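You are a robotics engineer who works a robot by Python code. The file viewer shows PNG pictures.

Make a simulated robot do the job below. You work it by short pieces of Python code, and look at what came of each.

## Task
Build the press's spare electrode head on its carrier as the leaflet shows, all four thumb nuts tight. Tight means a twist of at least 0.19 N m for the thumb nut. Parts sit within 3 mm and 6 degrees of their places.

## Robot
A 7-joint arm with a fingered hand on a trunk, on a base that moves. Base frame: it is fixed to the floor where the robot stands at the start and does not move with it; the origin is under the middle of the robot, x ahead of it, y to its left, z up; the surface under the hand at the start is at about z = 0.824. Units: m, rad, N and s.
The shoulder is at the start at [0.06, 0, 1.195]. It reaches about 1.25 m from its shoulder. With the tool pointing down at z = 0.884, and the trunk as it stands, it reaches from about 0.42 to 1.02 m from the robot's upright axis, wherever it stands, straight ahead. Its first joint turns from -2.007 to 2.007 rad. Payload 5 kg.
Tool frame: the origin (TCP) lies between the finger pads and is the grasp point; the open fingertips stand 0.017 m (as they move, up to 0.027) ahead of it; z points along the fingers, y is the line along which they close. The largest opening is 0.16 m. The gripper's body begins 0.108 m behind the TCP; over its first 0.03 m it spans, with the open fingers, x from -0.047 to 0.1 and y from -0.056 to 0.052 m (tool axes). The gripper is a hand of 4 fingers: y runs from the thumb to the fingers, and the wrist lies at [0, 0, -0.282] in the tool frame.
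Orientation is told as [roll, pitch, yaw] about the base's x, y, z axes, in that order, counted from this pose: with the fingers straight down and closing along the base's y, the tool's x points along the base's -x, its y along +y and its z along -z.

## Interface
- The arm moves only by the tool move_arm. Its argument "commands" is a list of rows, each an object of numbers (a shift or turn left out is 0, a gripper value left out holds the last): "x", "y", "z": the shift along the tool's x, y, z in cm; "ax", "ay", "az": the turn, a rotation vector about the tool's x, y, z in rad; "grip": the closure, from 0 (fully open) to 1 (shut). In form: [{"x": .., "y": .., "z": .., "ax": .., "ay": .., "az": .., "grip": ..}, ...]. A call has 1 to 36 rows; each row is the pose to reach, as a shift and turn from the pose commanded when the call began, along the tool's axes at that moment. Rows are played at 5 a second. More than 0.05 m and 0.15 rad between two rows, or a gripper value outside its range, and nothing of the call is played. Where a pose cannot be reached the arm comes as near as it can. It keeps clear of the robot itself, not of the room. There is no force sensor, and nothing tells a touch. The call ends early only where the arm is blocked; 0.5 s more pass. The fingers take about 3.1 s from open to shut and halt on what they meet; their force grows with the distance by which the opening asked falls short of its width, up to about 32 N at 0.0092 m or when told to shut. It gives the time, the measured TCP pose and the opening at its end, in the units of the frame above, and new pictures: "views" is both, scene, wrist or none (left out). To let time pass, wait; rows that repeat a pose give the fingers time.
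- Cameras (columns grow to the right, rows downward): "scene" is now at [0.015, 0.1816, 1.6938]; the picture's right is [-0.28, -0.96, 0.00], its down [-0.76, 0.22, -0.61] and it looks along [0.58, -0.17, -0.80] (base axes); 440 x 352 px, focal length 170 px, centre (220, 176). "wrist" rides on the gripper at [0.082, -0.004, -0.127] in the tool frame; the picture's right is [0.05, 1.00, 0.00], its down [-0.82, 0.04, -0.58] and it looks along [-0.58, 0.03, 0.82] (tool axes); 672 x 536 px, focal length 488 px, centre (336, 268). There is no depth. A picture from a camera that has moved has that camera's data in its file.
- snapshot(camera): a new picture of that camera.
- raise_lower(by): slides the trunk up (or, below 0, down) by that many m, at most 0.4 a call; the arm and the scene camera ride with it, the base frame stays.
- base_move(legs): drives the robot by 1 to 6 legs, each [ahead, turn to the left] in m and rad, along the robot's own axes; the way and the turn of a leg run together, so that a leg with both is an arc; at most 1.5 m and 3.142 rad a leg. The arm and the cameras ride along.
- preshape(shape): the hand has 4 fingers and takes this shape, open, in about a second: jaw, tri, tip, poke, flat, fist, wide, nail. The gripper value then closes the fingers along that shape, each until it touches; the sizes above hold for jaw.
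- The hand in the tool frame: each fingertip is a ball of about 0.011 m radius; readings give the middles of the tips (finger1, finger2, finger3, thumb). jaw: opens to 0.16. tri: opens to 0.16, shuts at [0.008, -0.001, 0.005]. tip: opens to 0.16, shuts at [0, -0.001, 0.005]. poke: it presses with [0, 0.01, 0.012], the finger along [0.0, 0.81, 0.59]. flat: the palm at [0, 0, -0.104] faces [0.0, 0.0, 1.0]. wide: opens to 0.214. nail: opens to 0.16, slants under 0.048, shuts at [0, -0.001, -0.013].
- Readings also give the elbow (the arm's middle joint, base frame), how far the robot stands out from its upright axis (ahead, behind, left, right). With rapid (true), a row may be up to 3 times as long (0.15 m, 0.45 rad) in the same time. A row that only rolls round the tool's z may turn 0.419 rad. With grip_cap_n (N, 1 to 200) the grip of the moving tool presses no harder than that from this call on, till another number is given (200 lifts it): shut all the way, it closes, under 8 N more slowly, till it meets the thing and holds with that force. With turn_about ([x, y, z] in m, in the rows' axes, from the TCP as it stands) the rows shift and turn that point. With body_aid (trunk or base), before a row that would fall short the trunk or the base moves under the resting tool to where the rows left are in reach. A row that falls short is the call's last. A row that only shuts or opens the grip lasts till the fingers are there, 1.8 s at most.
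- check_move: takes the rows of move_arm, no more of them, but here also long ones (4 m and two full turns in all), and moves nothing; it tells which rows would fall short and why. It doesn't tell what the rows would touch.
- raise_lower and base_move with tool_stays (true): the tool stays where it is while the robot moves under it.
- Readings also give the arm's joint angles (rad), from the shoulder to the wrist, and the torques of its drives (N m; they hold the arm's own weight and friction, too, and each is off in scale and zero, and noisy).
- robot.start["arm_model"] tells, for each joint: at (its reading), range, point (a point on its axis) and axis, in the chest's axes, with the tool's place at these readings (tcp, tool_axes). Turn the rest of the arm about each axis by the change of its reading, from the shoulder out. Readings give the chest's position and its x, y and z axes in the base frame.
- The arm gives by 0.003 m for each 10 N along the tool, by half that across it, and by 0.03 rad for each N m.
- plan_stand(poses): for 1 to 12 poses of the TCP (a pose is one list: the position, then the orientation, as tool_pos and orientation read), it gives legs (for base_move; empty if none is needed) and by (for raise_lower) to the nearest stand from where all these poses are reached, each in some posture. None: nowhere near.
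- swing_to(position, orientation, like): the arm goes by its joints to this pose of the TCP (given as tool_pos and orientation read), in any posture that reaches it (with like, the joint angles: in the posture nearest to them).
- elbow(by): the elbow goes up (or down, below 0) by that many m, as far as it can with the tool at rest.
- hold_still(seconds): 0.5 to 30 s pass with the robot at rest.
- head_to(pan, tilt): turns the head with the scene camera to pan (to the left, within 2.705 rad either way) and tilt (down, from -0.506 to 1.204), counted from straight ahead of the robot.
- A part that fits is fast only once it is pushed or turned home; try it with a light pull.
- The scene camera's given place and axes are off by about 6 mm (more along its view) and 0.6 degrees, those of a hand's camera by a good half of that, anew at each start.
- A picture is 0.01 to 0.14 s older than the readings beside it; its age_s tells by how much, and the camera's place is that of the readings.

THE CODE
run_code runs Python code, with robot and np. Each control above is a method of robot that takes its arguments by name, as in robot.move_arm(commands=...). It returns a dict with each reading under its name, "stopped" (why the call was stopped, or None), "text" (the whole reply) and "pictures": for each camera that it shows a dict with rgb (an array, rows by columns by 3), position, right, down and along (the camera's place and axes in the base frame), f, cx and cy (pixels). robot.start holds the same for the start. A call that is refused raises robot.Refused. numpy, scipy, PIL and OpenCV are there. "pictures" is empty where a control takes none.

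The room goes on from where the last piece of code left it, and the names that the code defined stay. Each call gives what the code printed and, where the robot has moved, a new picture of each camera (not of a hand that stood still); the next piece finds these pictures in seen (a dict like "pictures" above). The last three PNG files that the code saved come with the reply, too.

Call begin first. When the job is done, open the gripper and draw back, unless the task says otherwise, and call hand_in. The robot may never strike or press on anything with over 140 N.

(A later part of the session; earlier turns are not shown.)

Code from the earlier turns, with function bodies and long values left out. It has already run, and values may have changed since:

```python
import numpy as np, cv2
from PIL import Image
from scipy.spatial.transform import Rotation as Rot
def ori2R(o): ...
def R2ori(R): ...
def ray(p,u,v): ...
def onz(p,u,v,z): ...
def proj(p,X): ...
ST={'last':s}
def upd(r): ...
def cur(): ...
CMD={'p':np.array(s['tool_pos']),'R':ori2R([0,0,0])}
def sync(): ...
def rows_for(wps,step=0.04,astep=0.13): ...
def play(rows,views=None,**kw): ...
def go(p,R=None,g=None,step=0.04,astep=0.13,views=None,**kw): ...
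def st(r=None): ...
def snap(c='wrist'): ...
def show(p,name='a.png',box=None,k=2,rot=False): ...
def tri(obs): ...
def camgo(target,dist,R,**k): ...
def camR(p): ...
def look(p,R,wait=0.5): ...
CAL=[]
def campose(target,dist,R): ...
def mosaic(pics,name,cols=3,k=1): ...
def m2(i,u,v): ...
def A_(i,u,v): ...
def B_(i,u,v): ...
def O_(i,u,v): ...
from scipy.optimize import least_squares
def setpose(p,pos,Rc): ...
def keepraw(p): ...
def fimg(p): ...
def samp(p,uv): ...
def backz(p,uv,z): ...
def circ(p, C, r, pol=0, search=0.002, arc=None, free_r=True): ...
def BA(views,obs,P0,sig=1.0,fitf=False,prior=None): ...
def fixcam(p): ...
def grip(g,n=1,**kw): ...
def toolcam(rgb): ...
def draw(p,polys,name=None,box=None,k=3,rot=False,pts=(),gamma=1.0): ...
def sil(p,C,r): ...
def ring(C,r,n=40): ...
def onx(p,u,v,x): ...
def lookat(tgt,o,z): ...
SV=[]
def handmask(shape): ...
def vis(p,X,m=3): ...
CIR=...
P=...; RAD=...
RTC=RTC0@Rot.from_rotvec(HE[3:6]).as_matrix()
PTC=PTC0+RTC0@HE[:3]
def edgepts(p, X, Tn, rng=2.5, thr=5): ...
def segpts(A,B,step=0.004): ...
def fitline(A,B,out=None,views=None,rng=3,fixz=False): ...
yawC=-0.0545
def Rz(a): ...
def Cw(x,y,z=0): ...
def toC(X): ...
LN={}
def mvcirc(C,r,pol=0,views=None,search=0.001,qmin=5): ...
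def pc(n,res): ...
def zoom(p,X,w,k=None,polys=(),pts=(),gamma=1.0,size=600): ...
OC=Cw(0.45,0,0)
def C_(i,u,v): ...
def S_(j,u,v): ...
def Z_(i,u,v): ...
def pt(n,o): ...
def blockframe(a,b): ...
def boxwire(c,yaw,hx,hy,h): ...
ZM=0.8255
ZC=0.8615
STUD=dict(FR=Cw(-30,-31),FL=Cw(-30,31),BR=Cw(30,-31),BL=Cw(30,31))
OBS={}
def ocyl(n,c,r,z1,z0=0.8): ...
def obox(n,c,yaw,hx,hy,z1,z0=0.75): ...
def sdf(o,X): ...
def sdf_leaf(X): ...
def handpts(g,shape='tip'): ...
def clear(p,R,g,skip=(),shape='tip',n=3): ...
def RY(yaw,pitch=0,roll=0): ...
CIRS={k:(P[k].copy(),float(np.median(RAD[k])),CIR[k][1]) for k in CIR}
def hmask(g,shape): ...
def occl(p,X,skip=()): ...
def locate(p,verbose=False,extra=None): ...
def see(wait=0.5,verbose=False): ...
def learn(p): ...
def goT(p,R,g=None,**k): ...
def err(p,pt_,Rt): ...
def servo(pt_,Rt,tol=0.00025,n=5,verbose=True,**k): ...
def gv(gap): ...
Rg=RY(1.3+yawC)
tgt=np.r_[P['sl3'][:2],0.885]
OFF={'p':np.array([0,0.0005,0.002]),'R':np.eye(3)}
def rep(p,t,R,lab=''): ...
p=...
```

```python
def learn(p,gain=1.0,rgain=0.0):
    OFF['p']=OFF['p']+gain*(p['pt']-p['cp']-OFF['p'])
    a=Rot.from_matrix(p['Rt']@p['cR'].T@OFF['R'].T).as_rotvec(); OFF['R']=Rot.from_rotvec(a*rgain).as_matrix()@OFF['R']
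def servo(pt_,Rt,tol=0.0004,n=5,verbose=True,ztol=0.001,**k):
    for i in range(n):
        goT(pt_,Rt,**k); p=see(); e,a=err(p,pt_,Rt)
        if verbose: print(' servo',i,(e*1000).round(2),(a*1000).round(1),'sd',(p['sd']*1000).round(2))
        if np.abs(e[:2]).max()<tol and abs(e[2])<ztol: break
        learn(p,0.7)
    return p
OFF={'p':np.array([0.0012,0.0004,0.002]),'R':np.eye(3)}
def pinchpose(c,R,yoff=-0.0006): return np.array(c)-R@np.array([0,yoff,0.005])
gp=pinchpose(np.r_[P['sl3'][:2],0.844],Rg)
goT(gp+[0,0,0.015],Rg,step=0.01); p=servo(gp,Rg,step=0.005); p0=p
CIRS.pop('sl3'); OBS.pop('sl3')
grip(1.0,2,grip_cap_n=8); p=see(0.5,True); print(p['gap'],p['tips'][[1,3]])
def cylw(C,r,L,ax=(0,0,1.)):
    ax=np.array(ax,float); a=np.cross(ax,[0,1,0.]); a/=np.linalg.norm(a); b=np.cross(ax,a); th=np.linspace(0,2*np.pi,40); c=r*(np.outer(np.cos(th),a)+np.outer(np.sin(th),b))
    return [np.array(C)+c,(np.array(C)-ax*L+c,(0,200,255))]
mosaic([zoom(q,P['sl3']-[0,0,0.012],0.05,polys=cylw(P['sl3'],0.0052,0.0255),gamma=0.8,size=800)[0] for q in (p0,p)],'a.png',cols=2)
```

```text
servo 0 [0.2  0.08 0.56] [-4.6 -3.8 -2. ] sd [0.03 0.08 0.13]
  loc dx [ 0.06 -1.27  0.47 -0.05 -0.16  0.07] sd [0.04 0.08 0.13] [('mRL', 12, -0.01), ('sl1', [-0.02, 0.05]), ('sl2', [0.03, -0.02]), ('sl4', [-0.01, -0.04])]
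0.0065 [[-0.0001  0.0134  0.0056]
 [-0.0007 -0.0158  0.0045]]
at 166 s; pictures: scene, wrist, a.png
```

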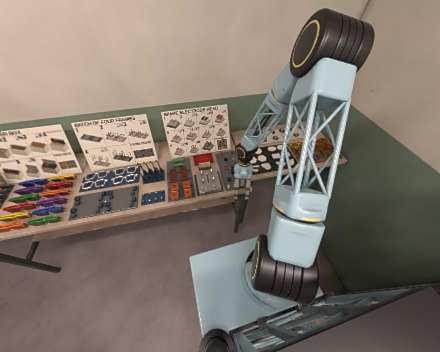

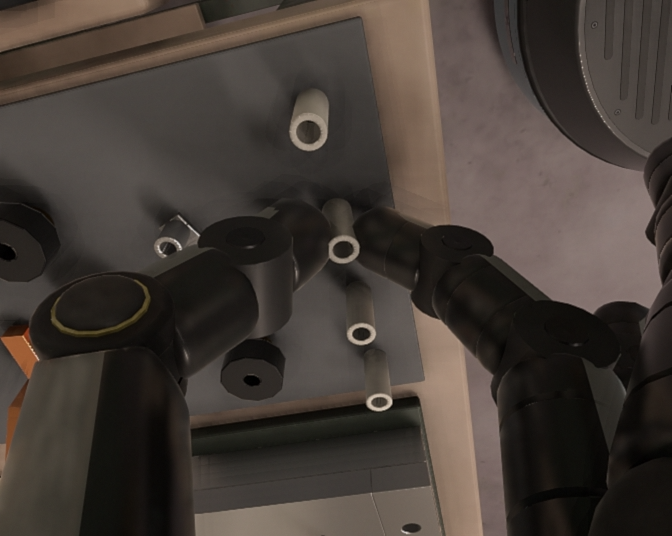

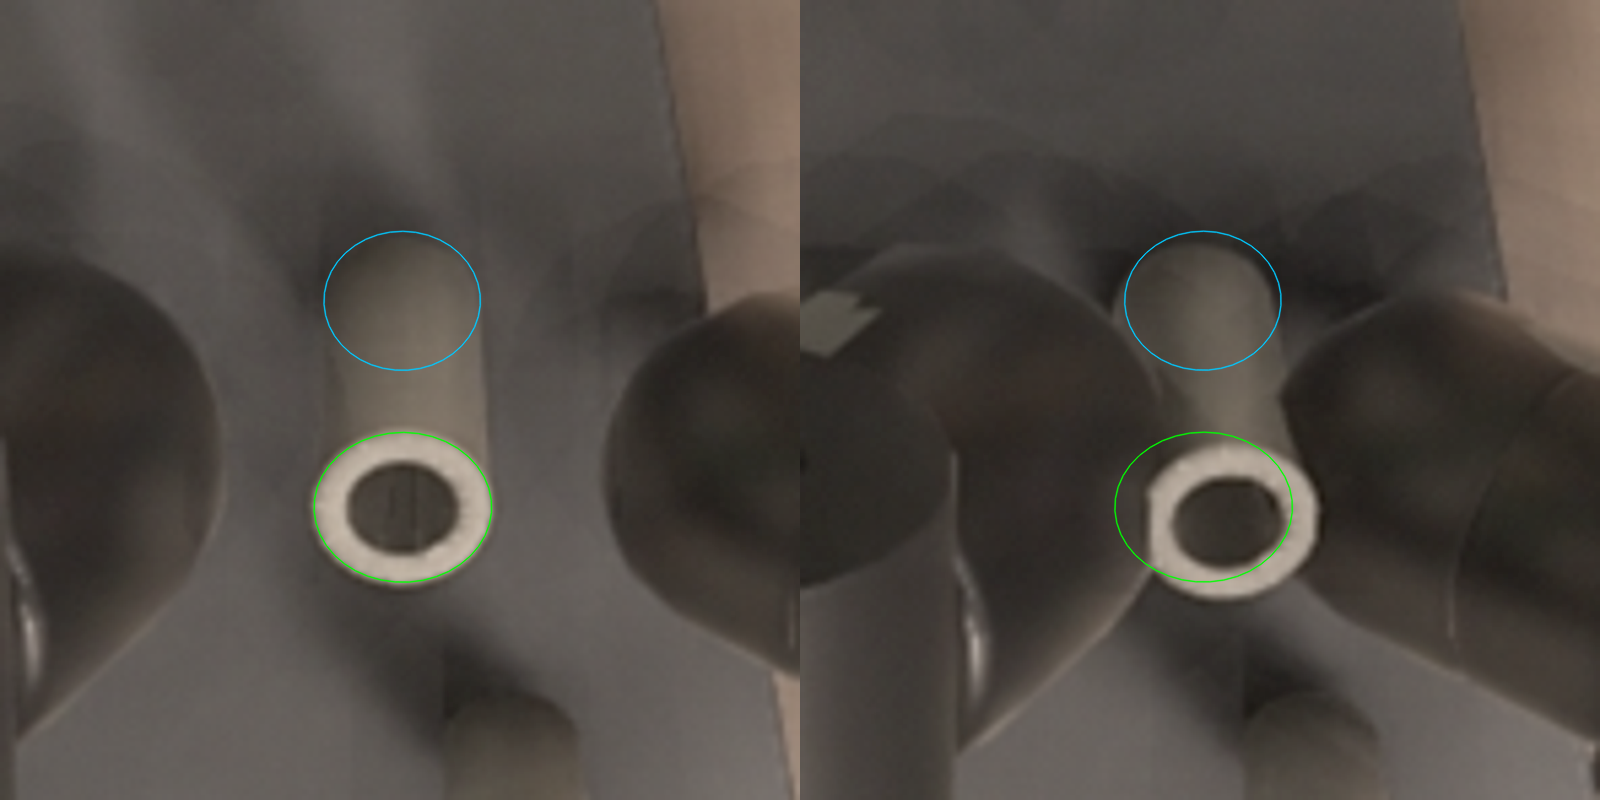

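```python
def g_circ(z,r,c=(0,0),cam=None,side=None,n=40,margin=0.15):
    th=np.linspace(0,2*np.pi,n,endpoint=False); e=np.stack([np.cos(th),np.sin(th),0*th],1); X=np.array([c[0],c[1],z])+r*e; T=np.stack([-e[:,1],e[:,0],0*th],1)
    if side:
        d=cam-X; d/=np.linalg.norm(d,axis=1,keepdims=True); s_=(d*e).sum(1)*(1 if side=='near' else -1); k=s_>margin*0.5; X,T=X[k],T[k]
    return X,T
def g_sil(z0,z1,r,cam,c=(0,0),n=10):
    d=cam[:2]-np.array(c); L=np.linalg.norm(d)
    if L<2*r: return np.zeros((0,3)),np.zeros((0,3))
    a=np.arctan2(d[1],d[0]); b=np.arccos(r/L); X=[]
    for s_ in(-1,1): X+=[[c[0]+r*np.cos(a+s_*b),c[1]+r*np.sin(a+s_*b),z] for z in np.linspace(z0,z1,n)]
    return np.array(X),np.tile([0,0,1.],(len(X),1))
def fmask(p,margin=0.0012):
    tips=p['tips']; sh=p['rd']['shape']; m=hmask2(tips,sh,margin); return m
def hmask2(tips,sh,margin):
    m=np.zeros((536,672),np.uint8); tc=toolcam(None); ch=[]
    for i in (0,1,2):
        f=tips[i]
        if f[1]<0.1: d=f+([0,.023,-.010] if sh=='nail' else [0,.019,-.019]); ch.append([(f,.011),(d,.011),(d+[0,.015,-.04],.014)]); ch.append([(d-[.008,0,0],.012),(d+[.008,0,0],.012)])
    t=tips[3]; ip=t+([0,-.022,-.009] if sh=='nail' else [0,-.010,-.024]); ch.append([(t,.013),(ip,.013),(ip+[0,-.022,-.033],.017)]); ch.append([(ip-[.008,0,0],.0145),(ip+[.008,0,0],.0145)])
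    for c in ch:
        for (a,ra),(b,rb) in zip(c[:-1],c[1:]):
            cv2.fillConvexPoly(m,cv2.convexHull(np.clip(np.r_[proj(tc,sil(tc,a,ra+margin)),proj(tc,sil(tc,b,rb+margin))],-3000,3000).astype(np.int32)),1)
    return m
def fitpart(p,c0,Rp0,gen,sp=(0.002,)*3,sr=(0.1,0.1,0.1),rngs=(8,4,2,1.5),mask=None,thr=4,verbose=True):
    # pose in the picture's world frame; priors sp, sr along world axes
    q=dict(p); fimg(p); q['fi']=p['fi']; q['mask']=fmask(p) if mask is None else mask
    x=np.zeros(6); sg=np.r_[sp,sr]
    for it,rng in enumerate(rngs):
        c=c0+x[:3]; R=Rot.from_rotvec(x[3:]).as_matrix()@Rp0; G=gen(R.T@(p['position']-c)); M=[]
        for k,(X,T) in G.items():
            if len(X)==0: continue
            v=vis(q,c+X@R.T,4)
            if v.sum()<2: continue
            X,T=X[v],T[v]; uv,n,gm,ok=edgepts(q,c+X@R.T,T@R.T,rng,thr)
            if ok.sum()>1: M.append((k,X[ok],uv[ok],n[ok]))
        X=np.concatenate([m[1] for m in M]);uv=np.concatenate([m[2] for m in M]);n=np.concatenate([m[3] for m in M]); cs=max(0.3,rng/5)
        def raw(x): return ((proj(p,c0+x[:3]+X@(Rot.from_rotvec(x[3:]).as_matrix()@Rp0).T)-uv)*n).sum(1)
        def f(x):
            e=raw(x)/cs; return np.r_[np.sign(e)*np.sqrt(np.log1p(e*e))*cs/0.4,x/sg]
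        o=least_squares(f,x,x_scale=np.r_[[1e-3]*3,[0.02]*3]); x=o.x
    c=c0+x[:3]; R=Rot.from_rotvec(x[3:]).as_matrix()@Rp0; sd=np.sqrt(np.diag(np.linalg.inv(o.jac.T@o.jac))); e=raw(x); i=0; info=[]
    for m in M: ee=e[i:i+len(m[1])]; i+=len(m[1]); info.append((m[0],len(ee),round(float(np.median(ee)),2),round(float(np.median(np.abs(ee))),2)))
    if verbose: print('  fit dx',(x[:3]*1000).round(2),'drot',x[3:].round(3),'sd',(sd[:3]*1000).round(2),sd[3:].round(3),info)
    p['fit']=(c,R,gen); return c,R
def fitview(p,w=0.05,size=800,gamma=0.8,X=None,polys=(),c=None):
    cc,R,gen=p['fit']; G=gen(R.T@(p['position']-cc)); X=np.concatenate([g[0] for g in G.values()])@R.T+cc
    im,(u0,v0,k)=zoom(p,X.mean(0) if c is None else c,w,polys=polys,gamma=gamma,size=size); im=np.ascontiguousarray(im)
    for u,v in (proj(p,X)-[u0,v0])*k-0.5: cv2.circle(im,(int(u*16),int(v*16)),20,(0,255,0),-1,cv2.LINE_AA,4)
    return im
SL=dict(ro=0.00525,ri=0.00325,L=0.0252)
def gen_sleeve(cam):  # origin at the top's middle
    G=dict(to=g_circ(0,SL['ro'],n=48),ti=g_circ(0,SL['ri'],n=40),bo=g_circ(-SL['L'],SL['ro'],cam=cam,side='near',n=48),sil=g_sil(-SL['L']+0.001,-0.002,SL['ro'],cam))
    return G
def intool(p,c,R): return p['Rt'].T@(c-p['pt']),p['Rt'].T@R
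def inworld(p,h): return p['pt']+p['Rt']@h[0],p['Rt']@h[1]
c,R=fitpart(p0,P['sl3'],np.eye(3),gen_sleeve,sp=(1e-3,1e-3,1e-5),sr=(1e-5,)*3,rngs=(2,1.5),thr=2)
c,R=fitpart(p0,P['sl3'],np.eye(3),gen_sleeve,rngs=(2,1.5),thr=2)
c,R=fitpart(p,P['sl3']+Rg@[-0.001,0.0015,0],Rot.from_rotvec(Rg@[0.08,0,0]).as_matrix(),gen_sleeve,rngs=(3,2,1.5),thr=2); print((c-P['sl3'])*1000,R[:,2]); H=intool(p,c,R); print(H[0]*1000,H[1][:,2])
p1=p
goT(gp+[0,0,0.02],Rg,step=0.008); goT(gp+[0,0,0.06],Rg); p=see(); c,R=fitpart(p,*inworld(p,H),gen_sleeve,rngs=(3,2,1.5),thr=2); H=intool(p,c,R); print(H[0]*1000,H[1][:,2],p['gap'])
mosaic([fitview(q,0.04,640) for q in (p0,p1,p)],'a.png',cols=3)
```

```text
fit dx [ 0.05  0.03 -0.  ] drot [ 0. -0.  0.] sd [0.02 0.03 0.01] [0. 0. 0.] [('to', 48, 0.07, 0.09), ('ti', 40, -0.11, 0.11), ('bo', 12, 0.9, 0.9), ('sil', 14, -0.19, 0.35)]
  fit dx [ 0.17  0.54 -0.84] drot [ 0.016 -0.005 -0.015] sd [0.09 0.31 0.51] [0.004 0.003 0.098] [('to', 48, 0.03, 0.06), ('ti', 40, -0.13, 0.13), ('bo', 17, 0.12, 0.26), ('sil', 14, -0.09, 0.23)]
  fit dx [-0.13 -0.61  0.88] drot [-0.002 -0.002 -0.   ] sd [0.15 0.42 0.66] [0.009 0.005 0.1  ] [('to', 14, 0.05, 0.05), ('ti', 18, -0.06, 0.06), ('bo', 19, -0.07, 0.1), ('sil', 2, 0.11, 0.11)]
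[-1.23377732  0.82114569  0.87512609] [-0.07735167  0.02788196  0.99661392]
[-0.23697083  1.02786936 -2.11496218] [ 0.00169812  0.07706245 -0.99702482]
  fit dx [ 0.03  0.22 -0.34] drot [-0.004  0.    -0.   ] sd [0.15 0.44 0.69] [0.009 0.005 0.1  ] [('to', 14, 0.15, 0.15), ('ti', 19, -0.07, 0.07), ('bo', 18, -0.01, 0.04), ('sil', 2, 0.02, 0.08)]
[-0.45546171  1.0660585  -1.77786858] [-0.0024967   0.07837613 -0.99692073] 0.0065
at 168 s; pictures: scene, wrist, a.png
```

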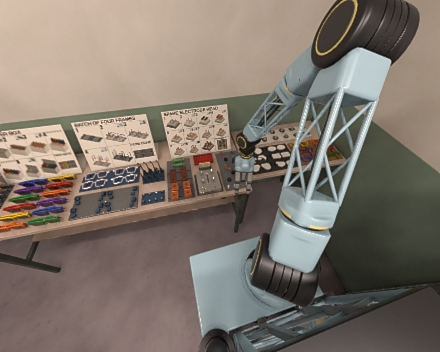

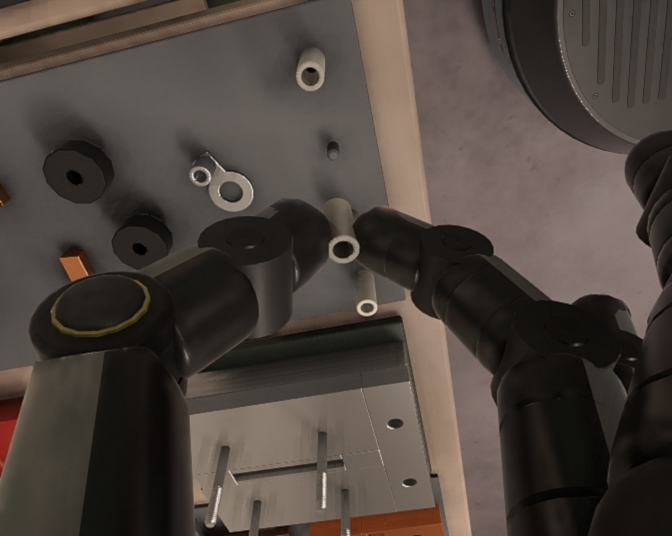

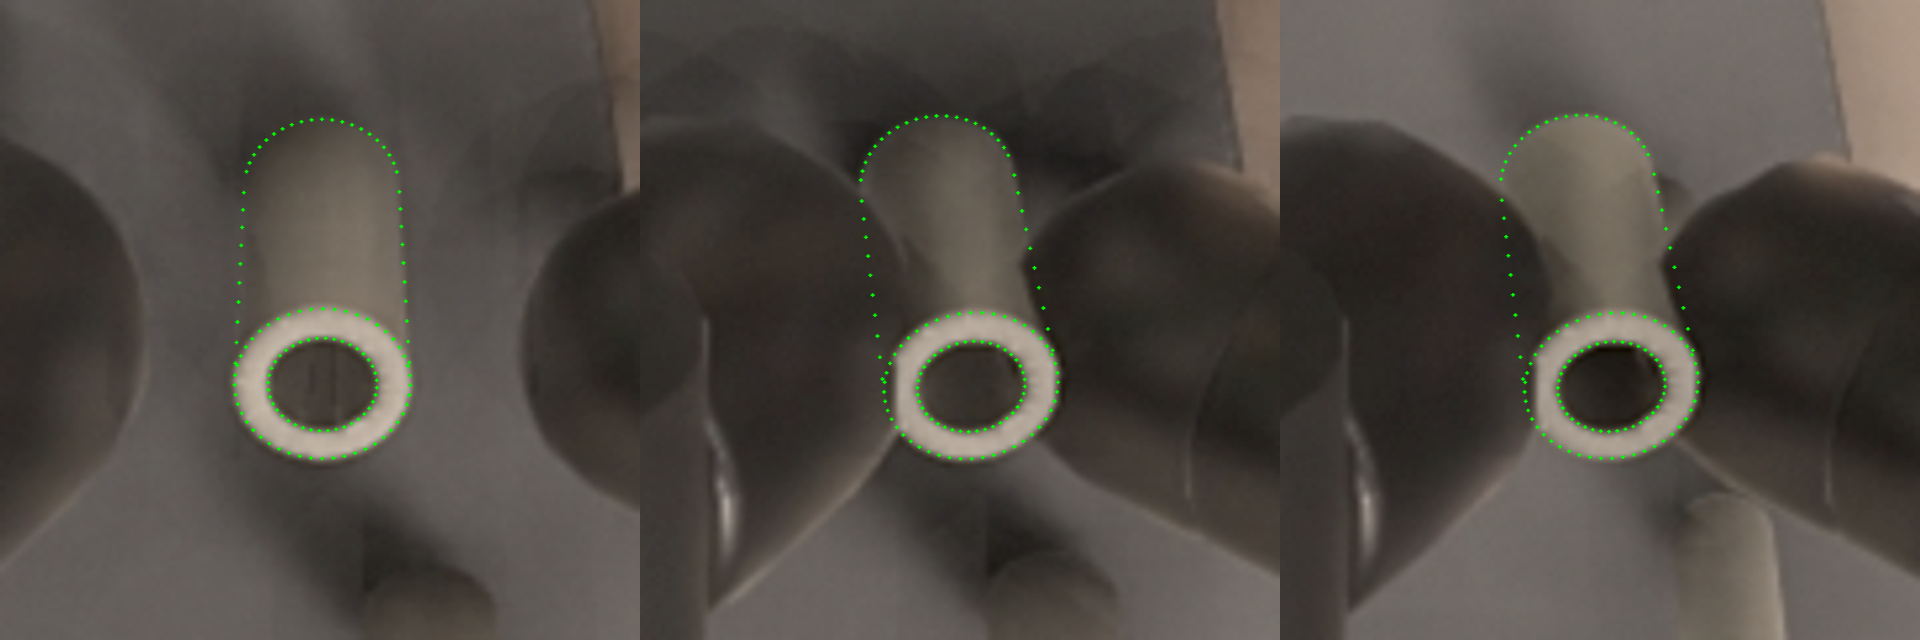

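```python
ocyl('peg3',P['sl3'],0.003,0.84)
def upright(H,yaw,pitch=0):
    R=RY(yaw,pitch); a=R@H[1][:,2]; v=np.cross(a,[0,0,1.]); n=np.linalg.norm(v)
    return (Rot.from_rotvec(v/n*np.arcsin(n)).as_matrix() if n>1e-9 else np.eye(3))@R
def toolfor(H,c,Rt): return np.array(c)-Rt@H[0]
H=(np.array([-0.00035,0.00105,-0.00195]),H[1])
def studw(k,z0=0.0): return [(ring(STUD[k]+[0,0,0.046],0.002),(255,0,0)),(ring(STUD[k]+[0,0,z0],0.003),(255,0,0))]
Rp=upright(H,yawC); k='FR'
ct=STUD[k]+[0,0,0.046+0.002+SL['L']]; tp=toolfor(H,ct,Rp)
print(clear(tp,Rp,0.01),clear(tp-[0,0,0.048],Rp,0.02,skip=['stud'+k]))
go(np.r_[CMD['p'][:2],0.96]); goT(tp+[0,0,0.025],Rp); goT(tp+[0,0,0.004],Rp,step=0.007); p=see(0.5,True); learn(p,1,0); print(err(p,tp+[0,0,0.004],Rp))
p=servo(tp,Rp,tol=0.0003,step=0.004)
c,R=fitpart(p,*inworld(p,H),gen_sleeve,sp=(0.0005,)*3,rngs=(3,2,1.5),thr=2); print('top err',(c-ct)*1000,'bottom err',(c-R[:,2]*SL['L']-ct)*1000)
Image.fromarray(fitview(p,0.07,1000,polys=studw(k))).save('a.png')
```

```text
[(12.4, 'studFR', 'thumb'), (34.7, 'studFL', 'finger'), (50.4, 'studBR', 'thumb')] [(4.3, 'carrier', 'thumb'), (5.2, 'studFL', 'finger'), (33.8, 'cbase', 'thumb')]
  loc dx [ 0.32  0.76  0.53  0.03 -0.58 -0.41] sd [0.04 0.05 0.05] [('cB1', 6, 0.1), ('cB2', 3, -0.07), ('cR', 18, -0.08), ('cL', 24, 0.18), ('mRB', 5, -0.11), ('mLB', 6, -0.21), ('hR', [-0.03, 0.08]), ('hL', [-0.03, 0.08]), ('b1B', [0.56, -0.12]), ('p1F', [-0.04, 0.04]), ('sl1', [0.04, -0.05]), ('sl2', [0.02, -0.15]), ('lug1', [-0.01, 0.03]), ('n1', [-0.06, 0.15]), ('n2', [-0.01, -0.04])]
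(array([-0.00157287,  0.00012962, -0.00067111]), array([ 0.00063193, -0.00114808,  0.00593135]))
 servo 0 [-0.14 -0.06  0.53] [ 0.1 -1.   5.9] sd [0.04 0.05 0.05]
  fit dx [-0.   -0.08 -0.13] drot [ 0.004 -0.011  0.032] sd [0.27 0.08 0.4 ] [0.004 0.004 0.092] [('to', 12, 1.17, 1.17), ('ti', 16, -0.02, 0.05), ('bo', 17, -0.01, 0.1), ('sil', 2, -0.12, 0.12)]
top err [-0.14705234 -0.1373987   0.40096324] bottom err [  0.14839781  -0.03141313 -24.79708185]
at 175 s; pictures: scene, wrist, a.png
```

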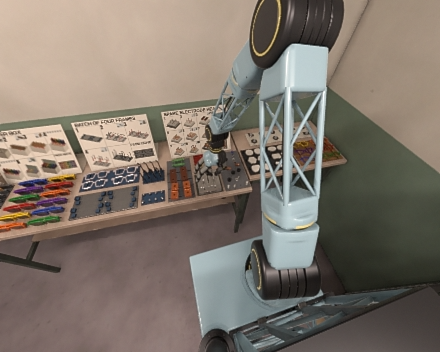

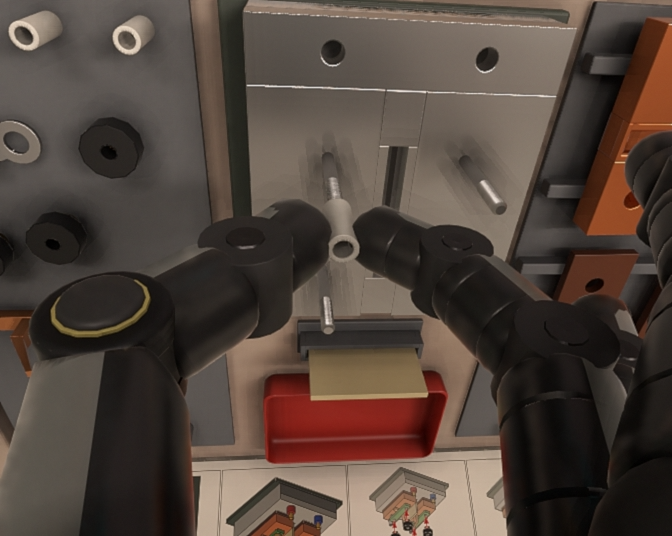

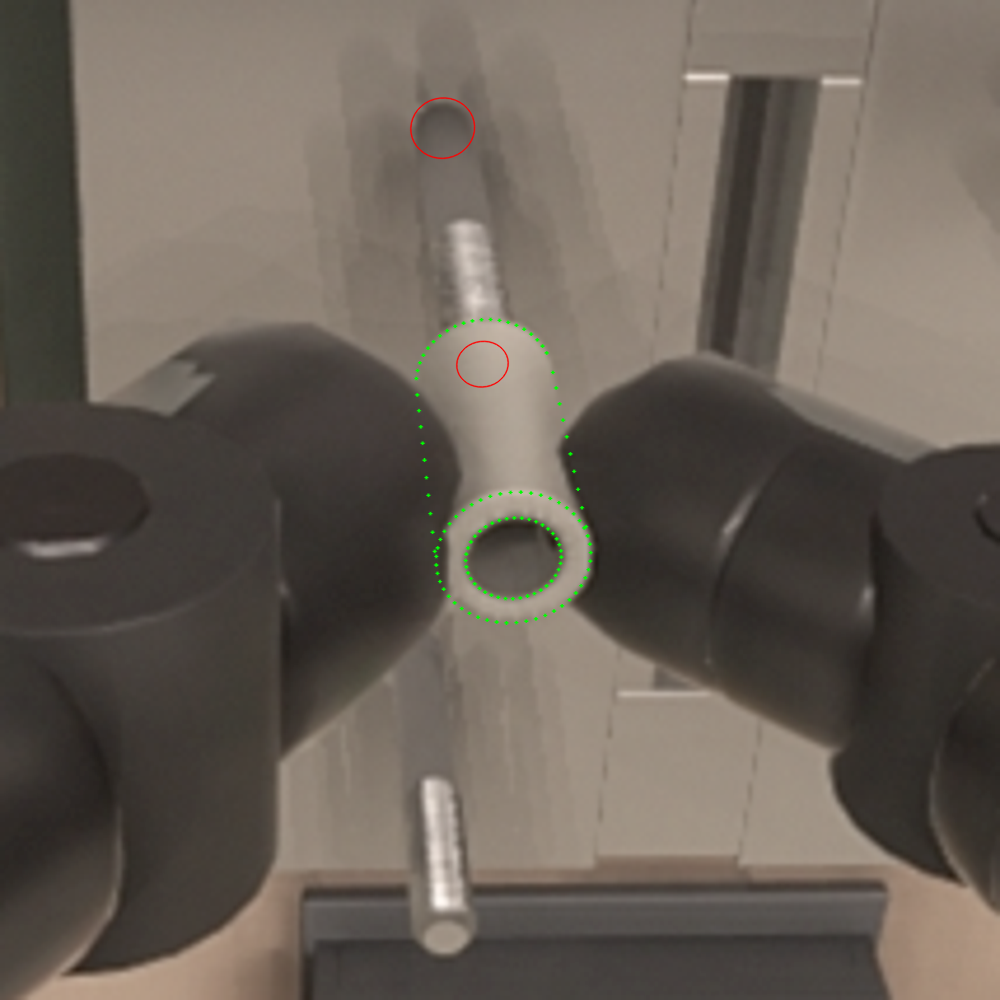

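```python
def descend(tp,Rp,H,gen,ct,depths,step=0.002,sliptol=0.0012,sp=(0.0005,0.0005,0.001),gain=0.5,thr=2,sr=(0.1,0.1,0.1)):
    out=[]
    for d in depths:
        t=tp-[0,0,d]; goT(t,Rp,step=step); p=see(); e,a=err(p,t,Rp)
        c,R=fitpart(p,*inworld(p,H),gen,sp=sp,sr=sr,rngs=(5,3,2,1.5),thr=thr,verbose=False); h=intool(p,c,R); slip=h[0]-H[0]
        print(' d',round(d*1000,1),'tool err',(e*1000).round(2),'slip',(slip*1000).round(2),'part err',((c-ct+[0,0,d])*1000).round(2),'axis',R[:2,2].round(3),'yaw',round(np.arctan2(R[1,0],R[0,0])-yawC,3),'gap',p['gap']); out.append(p)
        if np.linalg.norm(slip)>sliptol or e[2]>0.002: print(' HALT'); return out,False
        learn(p,gain)
    return out,True
o,ok=descend(tp,Rp,H,gen_sleeve,ct,[0.004,0.007,0.012,0.022,0.034,0.046])
mosaic([fitview(q,0.06,600,polys=studw(k)) for q in o[-6:]],'a.png',cols=3)
```

```text
d 4.0 tool err [-0.04  0.01  0.56] slip [-0.07 -0.08  0.22] part err [ 0.02 -0.06  0.33] axis [-0.009 -0.004] yaw -1.204 gap 0.0065
 d 7.0 tool err [0.03 0.12 0.13] slip [-0.08 -0.07  0.24] part err [ 0.1   0.07 -0.11] axis [-0.009 -0.003] yaw -1.208 gap 0.0065
 d 12.0 tool err [0.32 0.1  0.37] slip [-0.07 -0.07  0.23] part err [0.38 0.04 0.14] axis [-0.009 -0.003] yaw -1.239 gap 0.0065
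 d 22.0 tool err [0.19 0.37 0.09] slip [-0.02 -0.07  0.17] part err [ 0.2   0.31 -0.09] axis [-0.009 -0.002] yaw -1.238 gap 0.0065
 d 34.0 tool err [ 0.03 -0.06  0.05] slip [-0.02 -0.05  0.15] part err [ 0.04 -0.1  -0.11] axis [-0.007 -0.001] yaw -1.238 gap 0.0065
 d 46.0 tool err [ 0.13 -0.57 -0.25] slip [ 0.09 -0.05  0.03] part err [ 0.03 -0.62 -0.29] axis [-0.023 -0.006] yaw -1.238 gap 0.0067
at 185 s; pictures: scene, wrist, a.png
```

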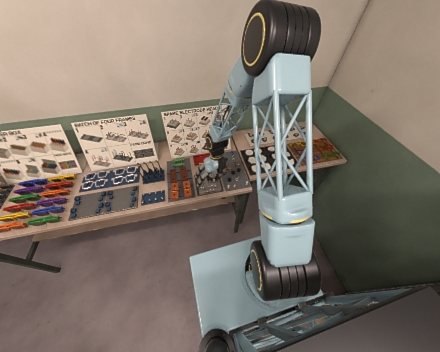

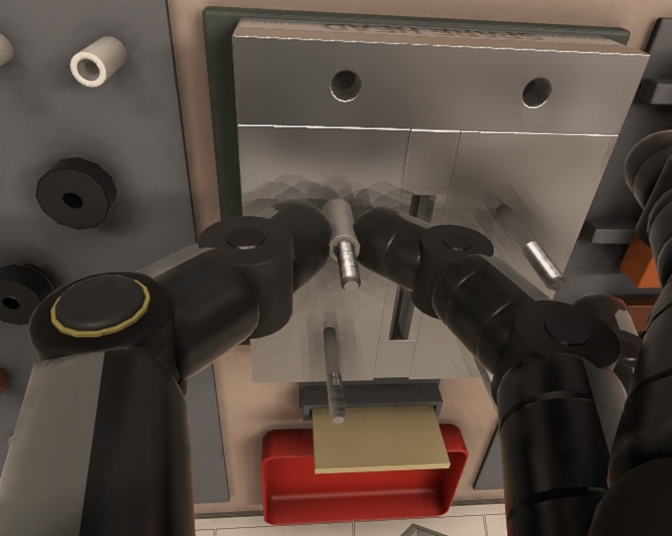

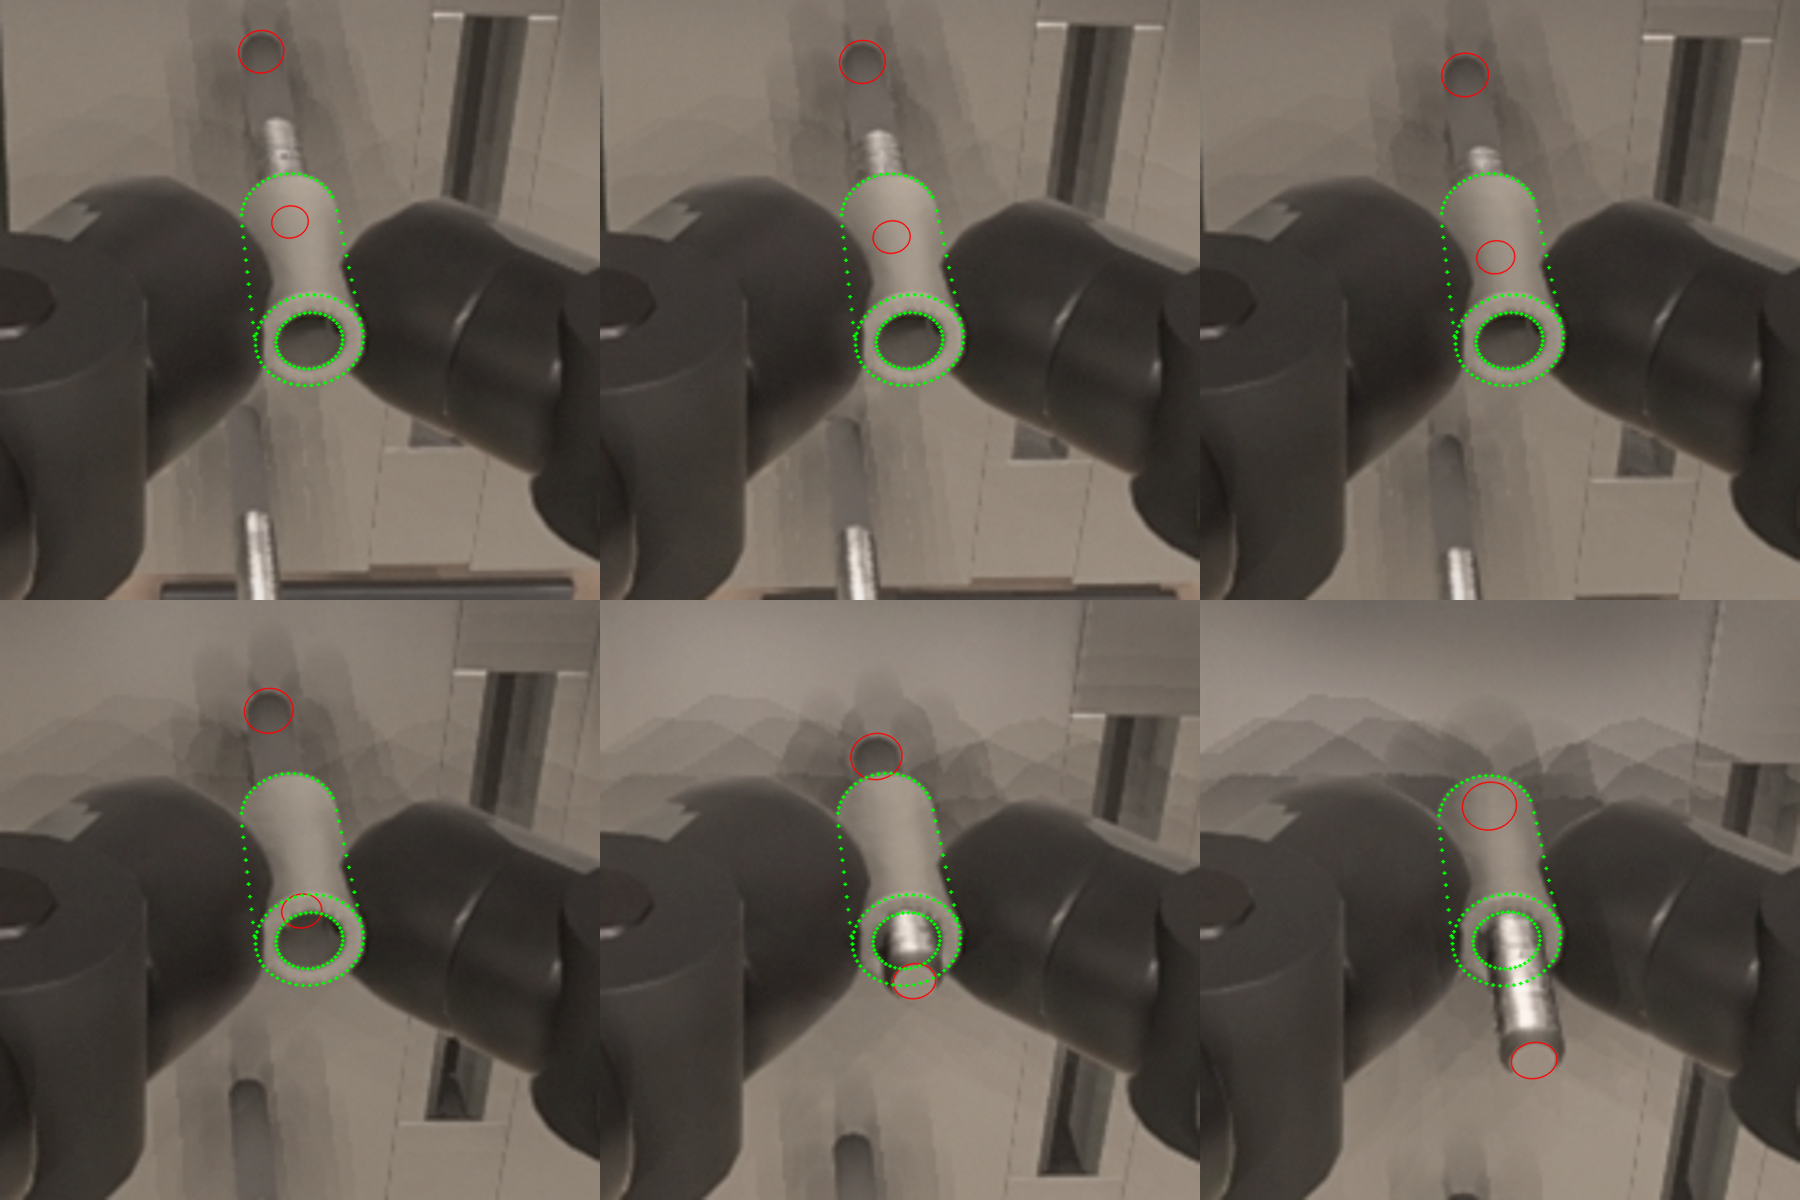

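```python
goT(tp-[0,0,0.0475],Rp,step=0.002); grip(gv(0.018),1); p=see(); print(p['gap'])
goT(tp-[0,0,0.0],Rp,step=0.01); p=see(); ocyl('slv'+k,STUD[k],0.0053,ZC+0.0252)
imA=zoom(p,STUD[k]+[0,0,0.02],0.07,polys=cylw(STUD[k]+[0,0,SL['L']],0.00525,SL['L']),size=640)[0]
H0=H
def travel(pt_,R,zs=0.96,g=None):
    if CMD['p'][2]<zs-0.002: go(np.r_[CMD['p'][:2],zs],step=0.02)
    goT(np.r_[pt_[:2],max(zs,pt_[2])],R,g)
def pick_sleeve(name,yaw,gap=0.02):
    Rg=upright(H0,yaw+yawC); gp=toolfor((np.array([0,0.0005,-0.002]),None),P[name],Rg)
    print(clear(gp,Rg,gap,skip=[name]))
    travel(gp,Rg,g=gv(gap)); goT(gp+[0,0,0.03],Rg,step=0.02); p=see(); learn(p); goT(gp+[0,0,0.012],Rg,step=0.006); p=see(); learn(p,0.7)
    p0=servo(gp,Rg,step=0.004,tol=0.0005); CIRS.pop(name,None); OBS.pop(name,None); ocyl('peg'+name,P[name],0.003,0.84)
    grip(1.0,2,grip_cap_n=8); p1=see()
    c,R=fitpart(p1,P[name],np.eye(3),gen_sleeve,sp=(0.0005,0.0005,0.0007),rngs=(5,3,2,1.5),thr=2); H=intool(p1,c,R); print(H[0]*1000,H[1][:,2],p1['gap'])
    goT(gp+[0,0,0.016],Rg,step=0.004); goT(gp+[0,0,0.06],Rg,step=0.02); p=see(); c,R=fitpart(p,*inworld(p,H),gen_sleeve,sp=(0.0003,)*3,rngs=(3,2,1.5),thr=2); H=intool(p,c,R); print(H[0]*1000,H[1][:,2],p['gap'])
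    return H,[fitview(q,0.04,640) for q in (p1,p)]
H,ims=pick_sleeve('sl4',1.4)
mosaic([imA]+ims,'a.png',cols=3)
```

```text
0.0173
[(4.5, 'table', 'thumb'), (16.4, 'lenses', 'thumb'), (26.3, 'peg3', 'finger')]
 servo 0 [ 1.88 -0.11  0.82] [ 2.5 -4.4 -2.4] sd [0.08 0.42 0.34]
 servo 1 [ 0.01  0.38 -0.24] [ 2.  -3.1 -2.1] sd [0.04 0.17 0.21]
  fit dx [-1.08  0.59  0.5 ] drot [-0.002 -0.032  0.06 ] sd [0.07 0.33 0.48] [0.006 0.005 0.077] [('to', 11, 0.19, 0.19), ('ti', 12, -0.06, 0.06), ('bo', 15, -0.04, 0.1)]
[ 0.45676227  1.7876643  -3.02044276] [ 9.64193997e-04  1.06437570e-01 -9.94318920e-01] 0.0066
  fit dx [-0.05  0.05 -0.01] drot [ 0.009  0.018 -0.061] sd [0.07 0.17 0.25] [0.004 0.005 0.077] [('to', 9, 0.08, 0.08), ('ti', 12, -0.06, 0.06), ('bo', 15, -0.01, 0.07)]
[ 0.41966173  1.84572636 -3.00421401] [ 0.00418138  0.08762837 -0.99614446] 0.0066
at 204 s; pictures: scene, wrist, a.png
```

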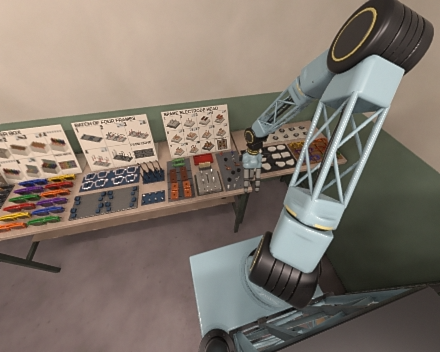

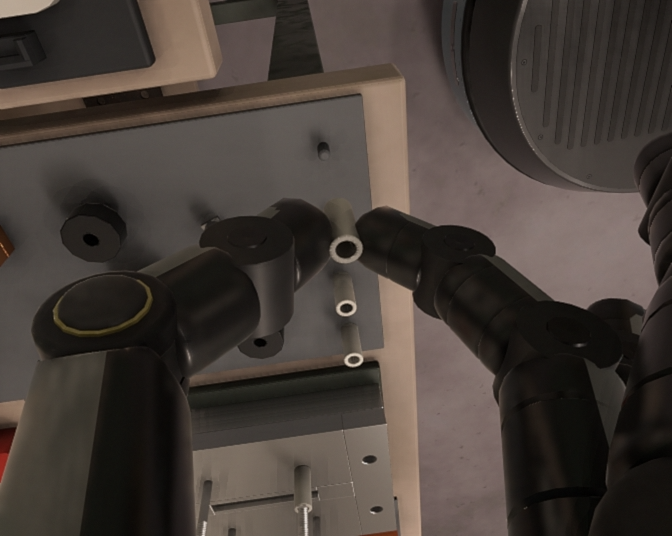

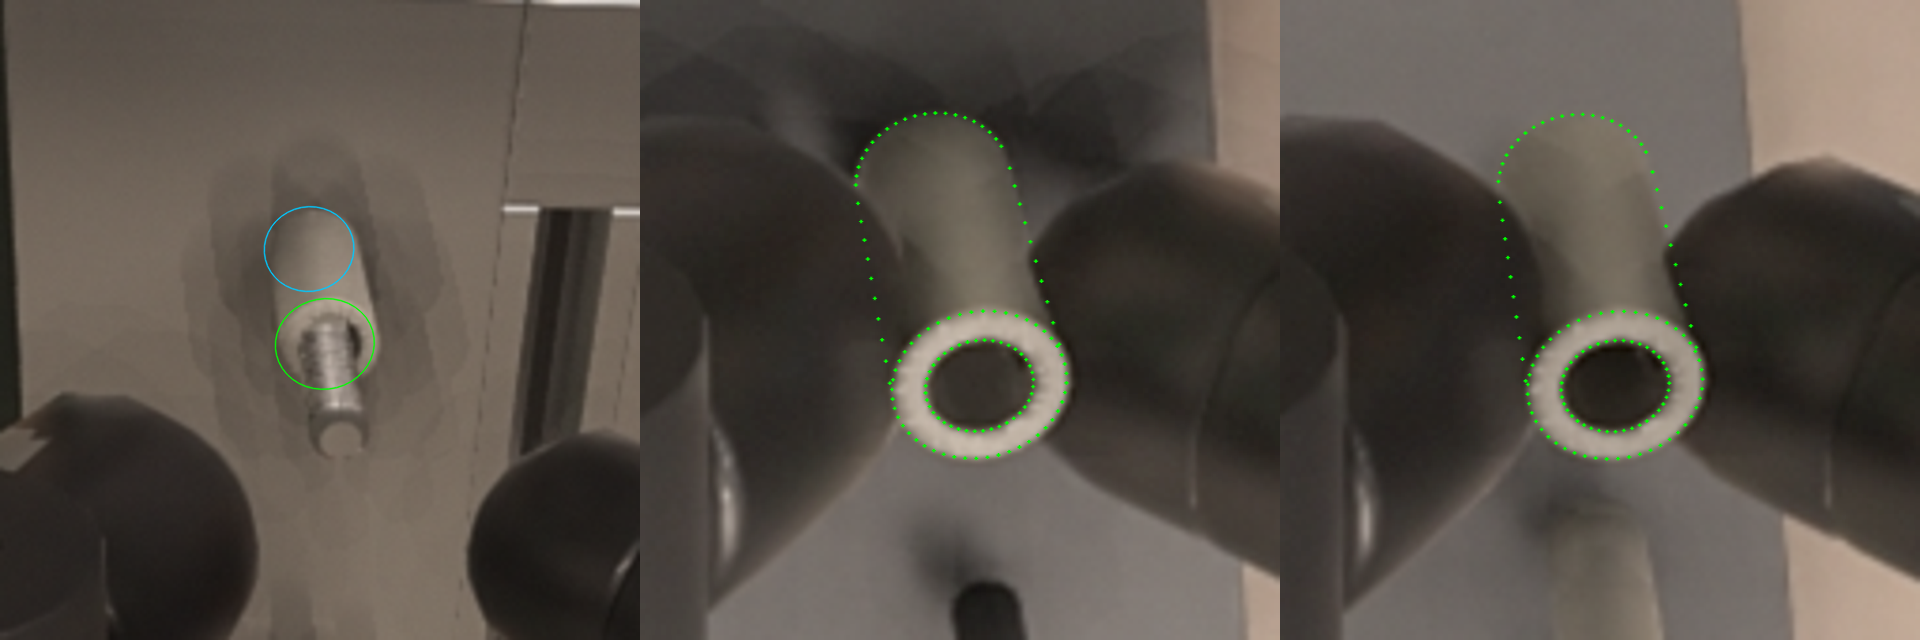

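```python
def place_sleeve(H,k,yaw=0):
    Rp=upright(H,yawC+yaw); ct=STUD[k]+[0,0,0.046+0.002+SL['L']]; tp=toolfor(H,ct,Rp)
    print(clear(tp-[0,0,0.0475],Rp,0.018,skip=['stud'+k]))
    travel(tp,Rp); goT(tp+[0,0,0.02],Rp); goT(tp+[0,0,0.005],Rp,step=0.007); p=see(); learn(p)
    p=servo(tp,Rp,tol=0.0004,step=0.004)
    c,R=fitpart(p,*inworld(p,H),gen_sleeve,sp=(0.0003,)*3,rngs=(3,2,1.5),thr=2); eb=c-R[:,2]*SL['L']-ct; print('bottom err',(eb*1000).round(2))
    if np.abs(eb[:2]).max()>0.0008: print('misaligned'); return [fitview(p,0.06,600,polys=studw(k))]
    o,ok=descend(tp,Rp,H,gen_sleeve,ct,[0.004,0.008,0.02,0.034,0.0475])
    ims=[fitview(q,0.06,600,polys=studw(k)) for q in (p,o[-1])]
    if ok:
        grip(gv(0.018),1); goT(tp,Rp,step=0.01); p=see(); ocyl('slv'+k,STUD[k],0.0053,ZC+0.0252)
        ims.append(zoom(p,STUD[k]+[0,0,0.02],0.07,polys=cylw(STUD[k]+[0,0,SL['L']],0.00525,SL['L']),size=600)[0])
    return ims
H=(np.array([0.0002,0.00184,-0.0027]),H[1])
ims=place_sleeve(H,'BR'); mosaic(ims,'a.png',cols=3)
for k in ['sl1','sl2']:
    for yw in (1.0,1.2,1.57,1.8,2.0): print(k,yw,clear(np.r_[P[k][:2],0.849],upright(H0,yw+yawC),0.02,skip=[k]))
```

```text
[(3.9, 'carrier', 'thumb'), (6.9, 'studBL', 'finger'), (33.4, 'cbase', 'thumb')]
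 servo 0 [-0.11 -0.7   0.12] [ 4.4 -4.1  3.4] sd [0.16 0.08 0.16]
 servo 1 [-0.16 -0.68  0.15] [ 4.5 -4.2  3.3] sd [0.24 0.09 0.16]
 servo 2 [0.62 0.46 0.  ] [ 3.6 -3.5  4.4] sd [0.15 0.08 0.16]
 servo 3 [-0.16 -0.57 -0.28] [ 4.6 -5.8  3.2] sd [0.24 0.09 0.16]
 servo 4 [ 0.29 -0.54 -0.21] [ 4.3 -5.8  4. ] sd [0.17 0.09 0.16]
  fit dx [-0.06  0.01 -0.08] drot [-0.007 -0.001  0.005] sd [0.17 0.06 0.24] [0.004 0.004 0.1  ] [('to', 9, 0.11, 0.11), ('ti', 12, -0.07, 0.08), ('bo', 16, -0.0, 0.1)]
bottom err [  0.38  -0.61 -25.48]
 d 4.0 tool err [-0.09  1.08  0.47] slip [0.06 0.05 0.16] part err [-0.17  1.14  0.32] axis [-0.014  0.011] yaw -1.341 gap 0.0066
 d 8.0 tool err [-0.41  0.05  0.28] slip [0.13 0.   0.33] part err [-0.56  0.08 -0.04] axis [-0.039  0.007] yaw -1.341 gap 0.0066
 d 20.0 tool err [-0.83  1.88 -0.07] slip [-0.11 -0.12 -0.13] part err [-0.75  1.73  0.05] axis [-0.069  0.002] yaw -1.341 gap 0.0065
 d 34.0 tool err [ 0.04 -0.71 -0.8 ] slip [0.1  0.31 0.07] part err [-0.07 -0.41 -0.84] axis [-0.033  0.01 ] yaw -1.343 gap 0.0053
 d 47.5 tool err [ 0.52 -0.83 -0.23] slip [ 0.12  0.19 -0.3 ] part err [ 0.38 -0.68  0.1 ] axis [-0.034 -0.009] yaw -1.341 gap 0.006
sl1 1.0 [(-0.0, 'n1', 'thumb'), (4.7, 'table', 'thumb'), (11.5, 'cbase', 'finger')]
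sl1 1.2 [(-1.2, 'n1', 'thumb'), (4.7, 'table', 'thumb'), (14.7, 'cbase', 'finger')]
sl1 1.57 [(1.9, 'n1', 'thumb'), (4.7, 'table', 'thumb'), (18.9, 'cbase', 'thumb')]
sl1 1.8 [(4.7, 'table', 'thumb'), (6.6, 'n1', 'thumb'), (14.0, 'cbase', 'thumb')]
sl1 2.0 [(4.7, 'table', 'thumb'), (10.1, 'cbase', 'thumb'), (11.6, 'n1', 'thumb')]
sl2 1.0 [(4.7, 'table', 'thumb'), (15.5, 'sl1', 'finger'), (16.3, 'peg3', 'thumb')]
sl2 1.2 [(4.7, 'table', 'thumb'), (11.5, 'n1', 'thumb'), (16.6, 'lug1', 'thumb')]
sl2 1.57 [(3.0, 'n1', 'thumb'), (4.7, 'table', 'thumb'), (20.1, 'lug1', 'thumb')]
sl2 1.8 [(-0.0, 'n1', 'thumb'), (4.7, 'table', 'thumb'), (21.4, 'sl1', 'thumb')]
sl2 2.0 [(-0.6, 'n1', 'thumb'), (4.7, 'table', 'thumb'), (17.0, 'sl1', 'thumb')]
at 228 s; pictures: scene, wrist, a.png
```

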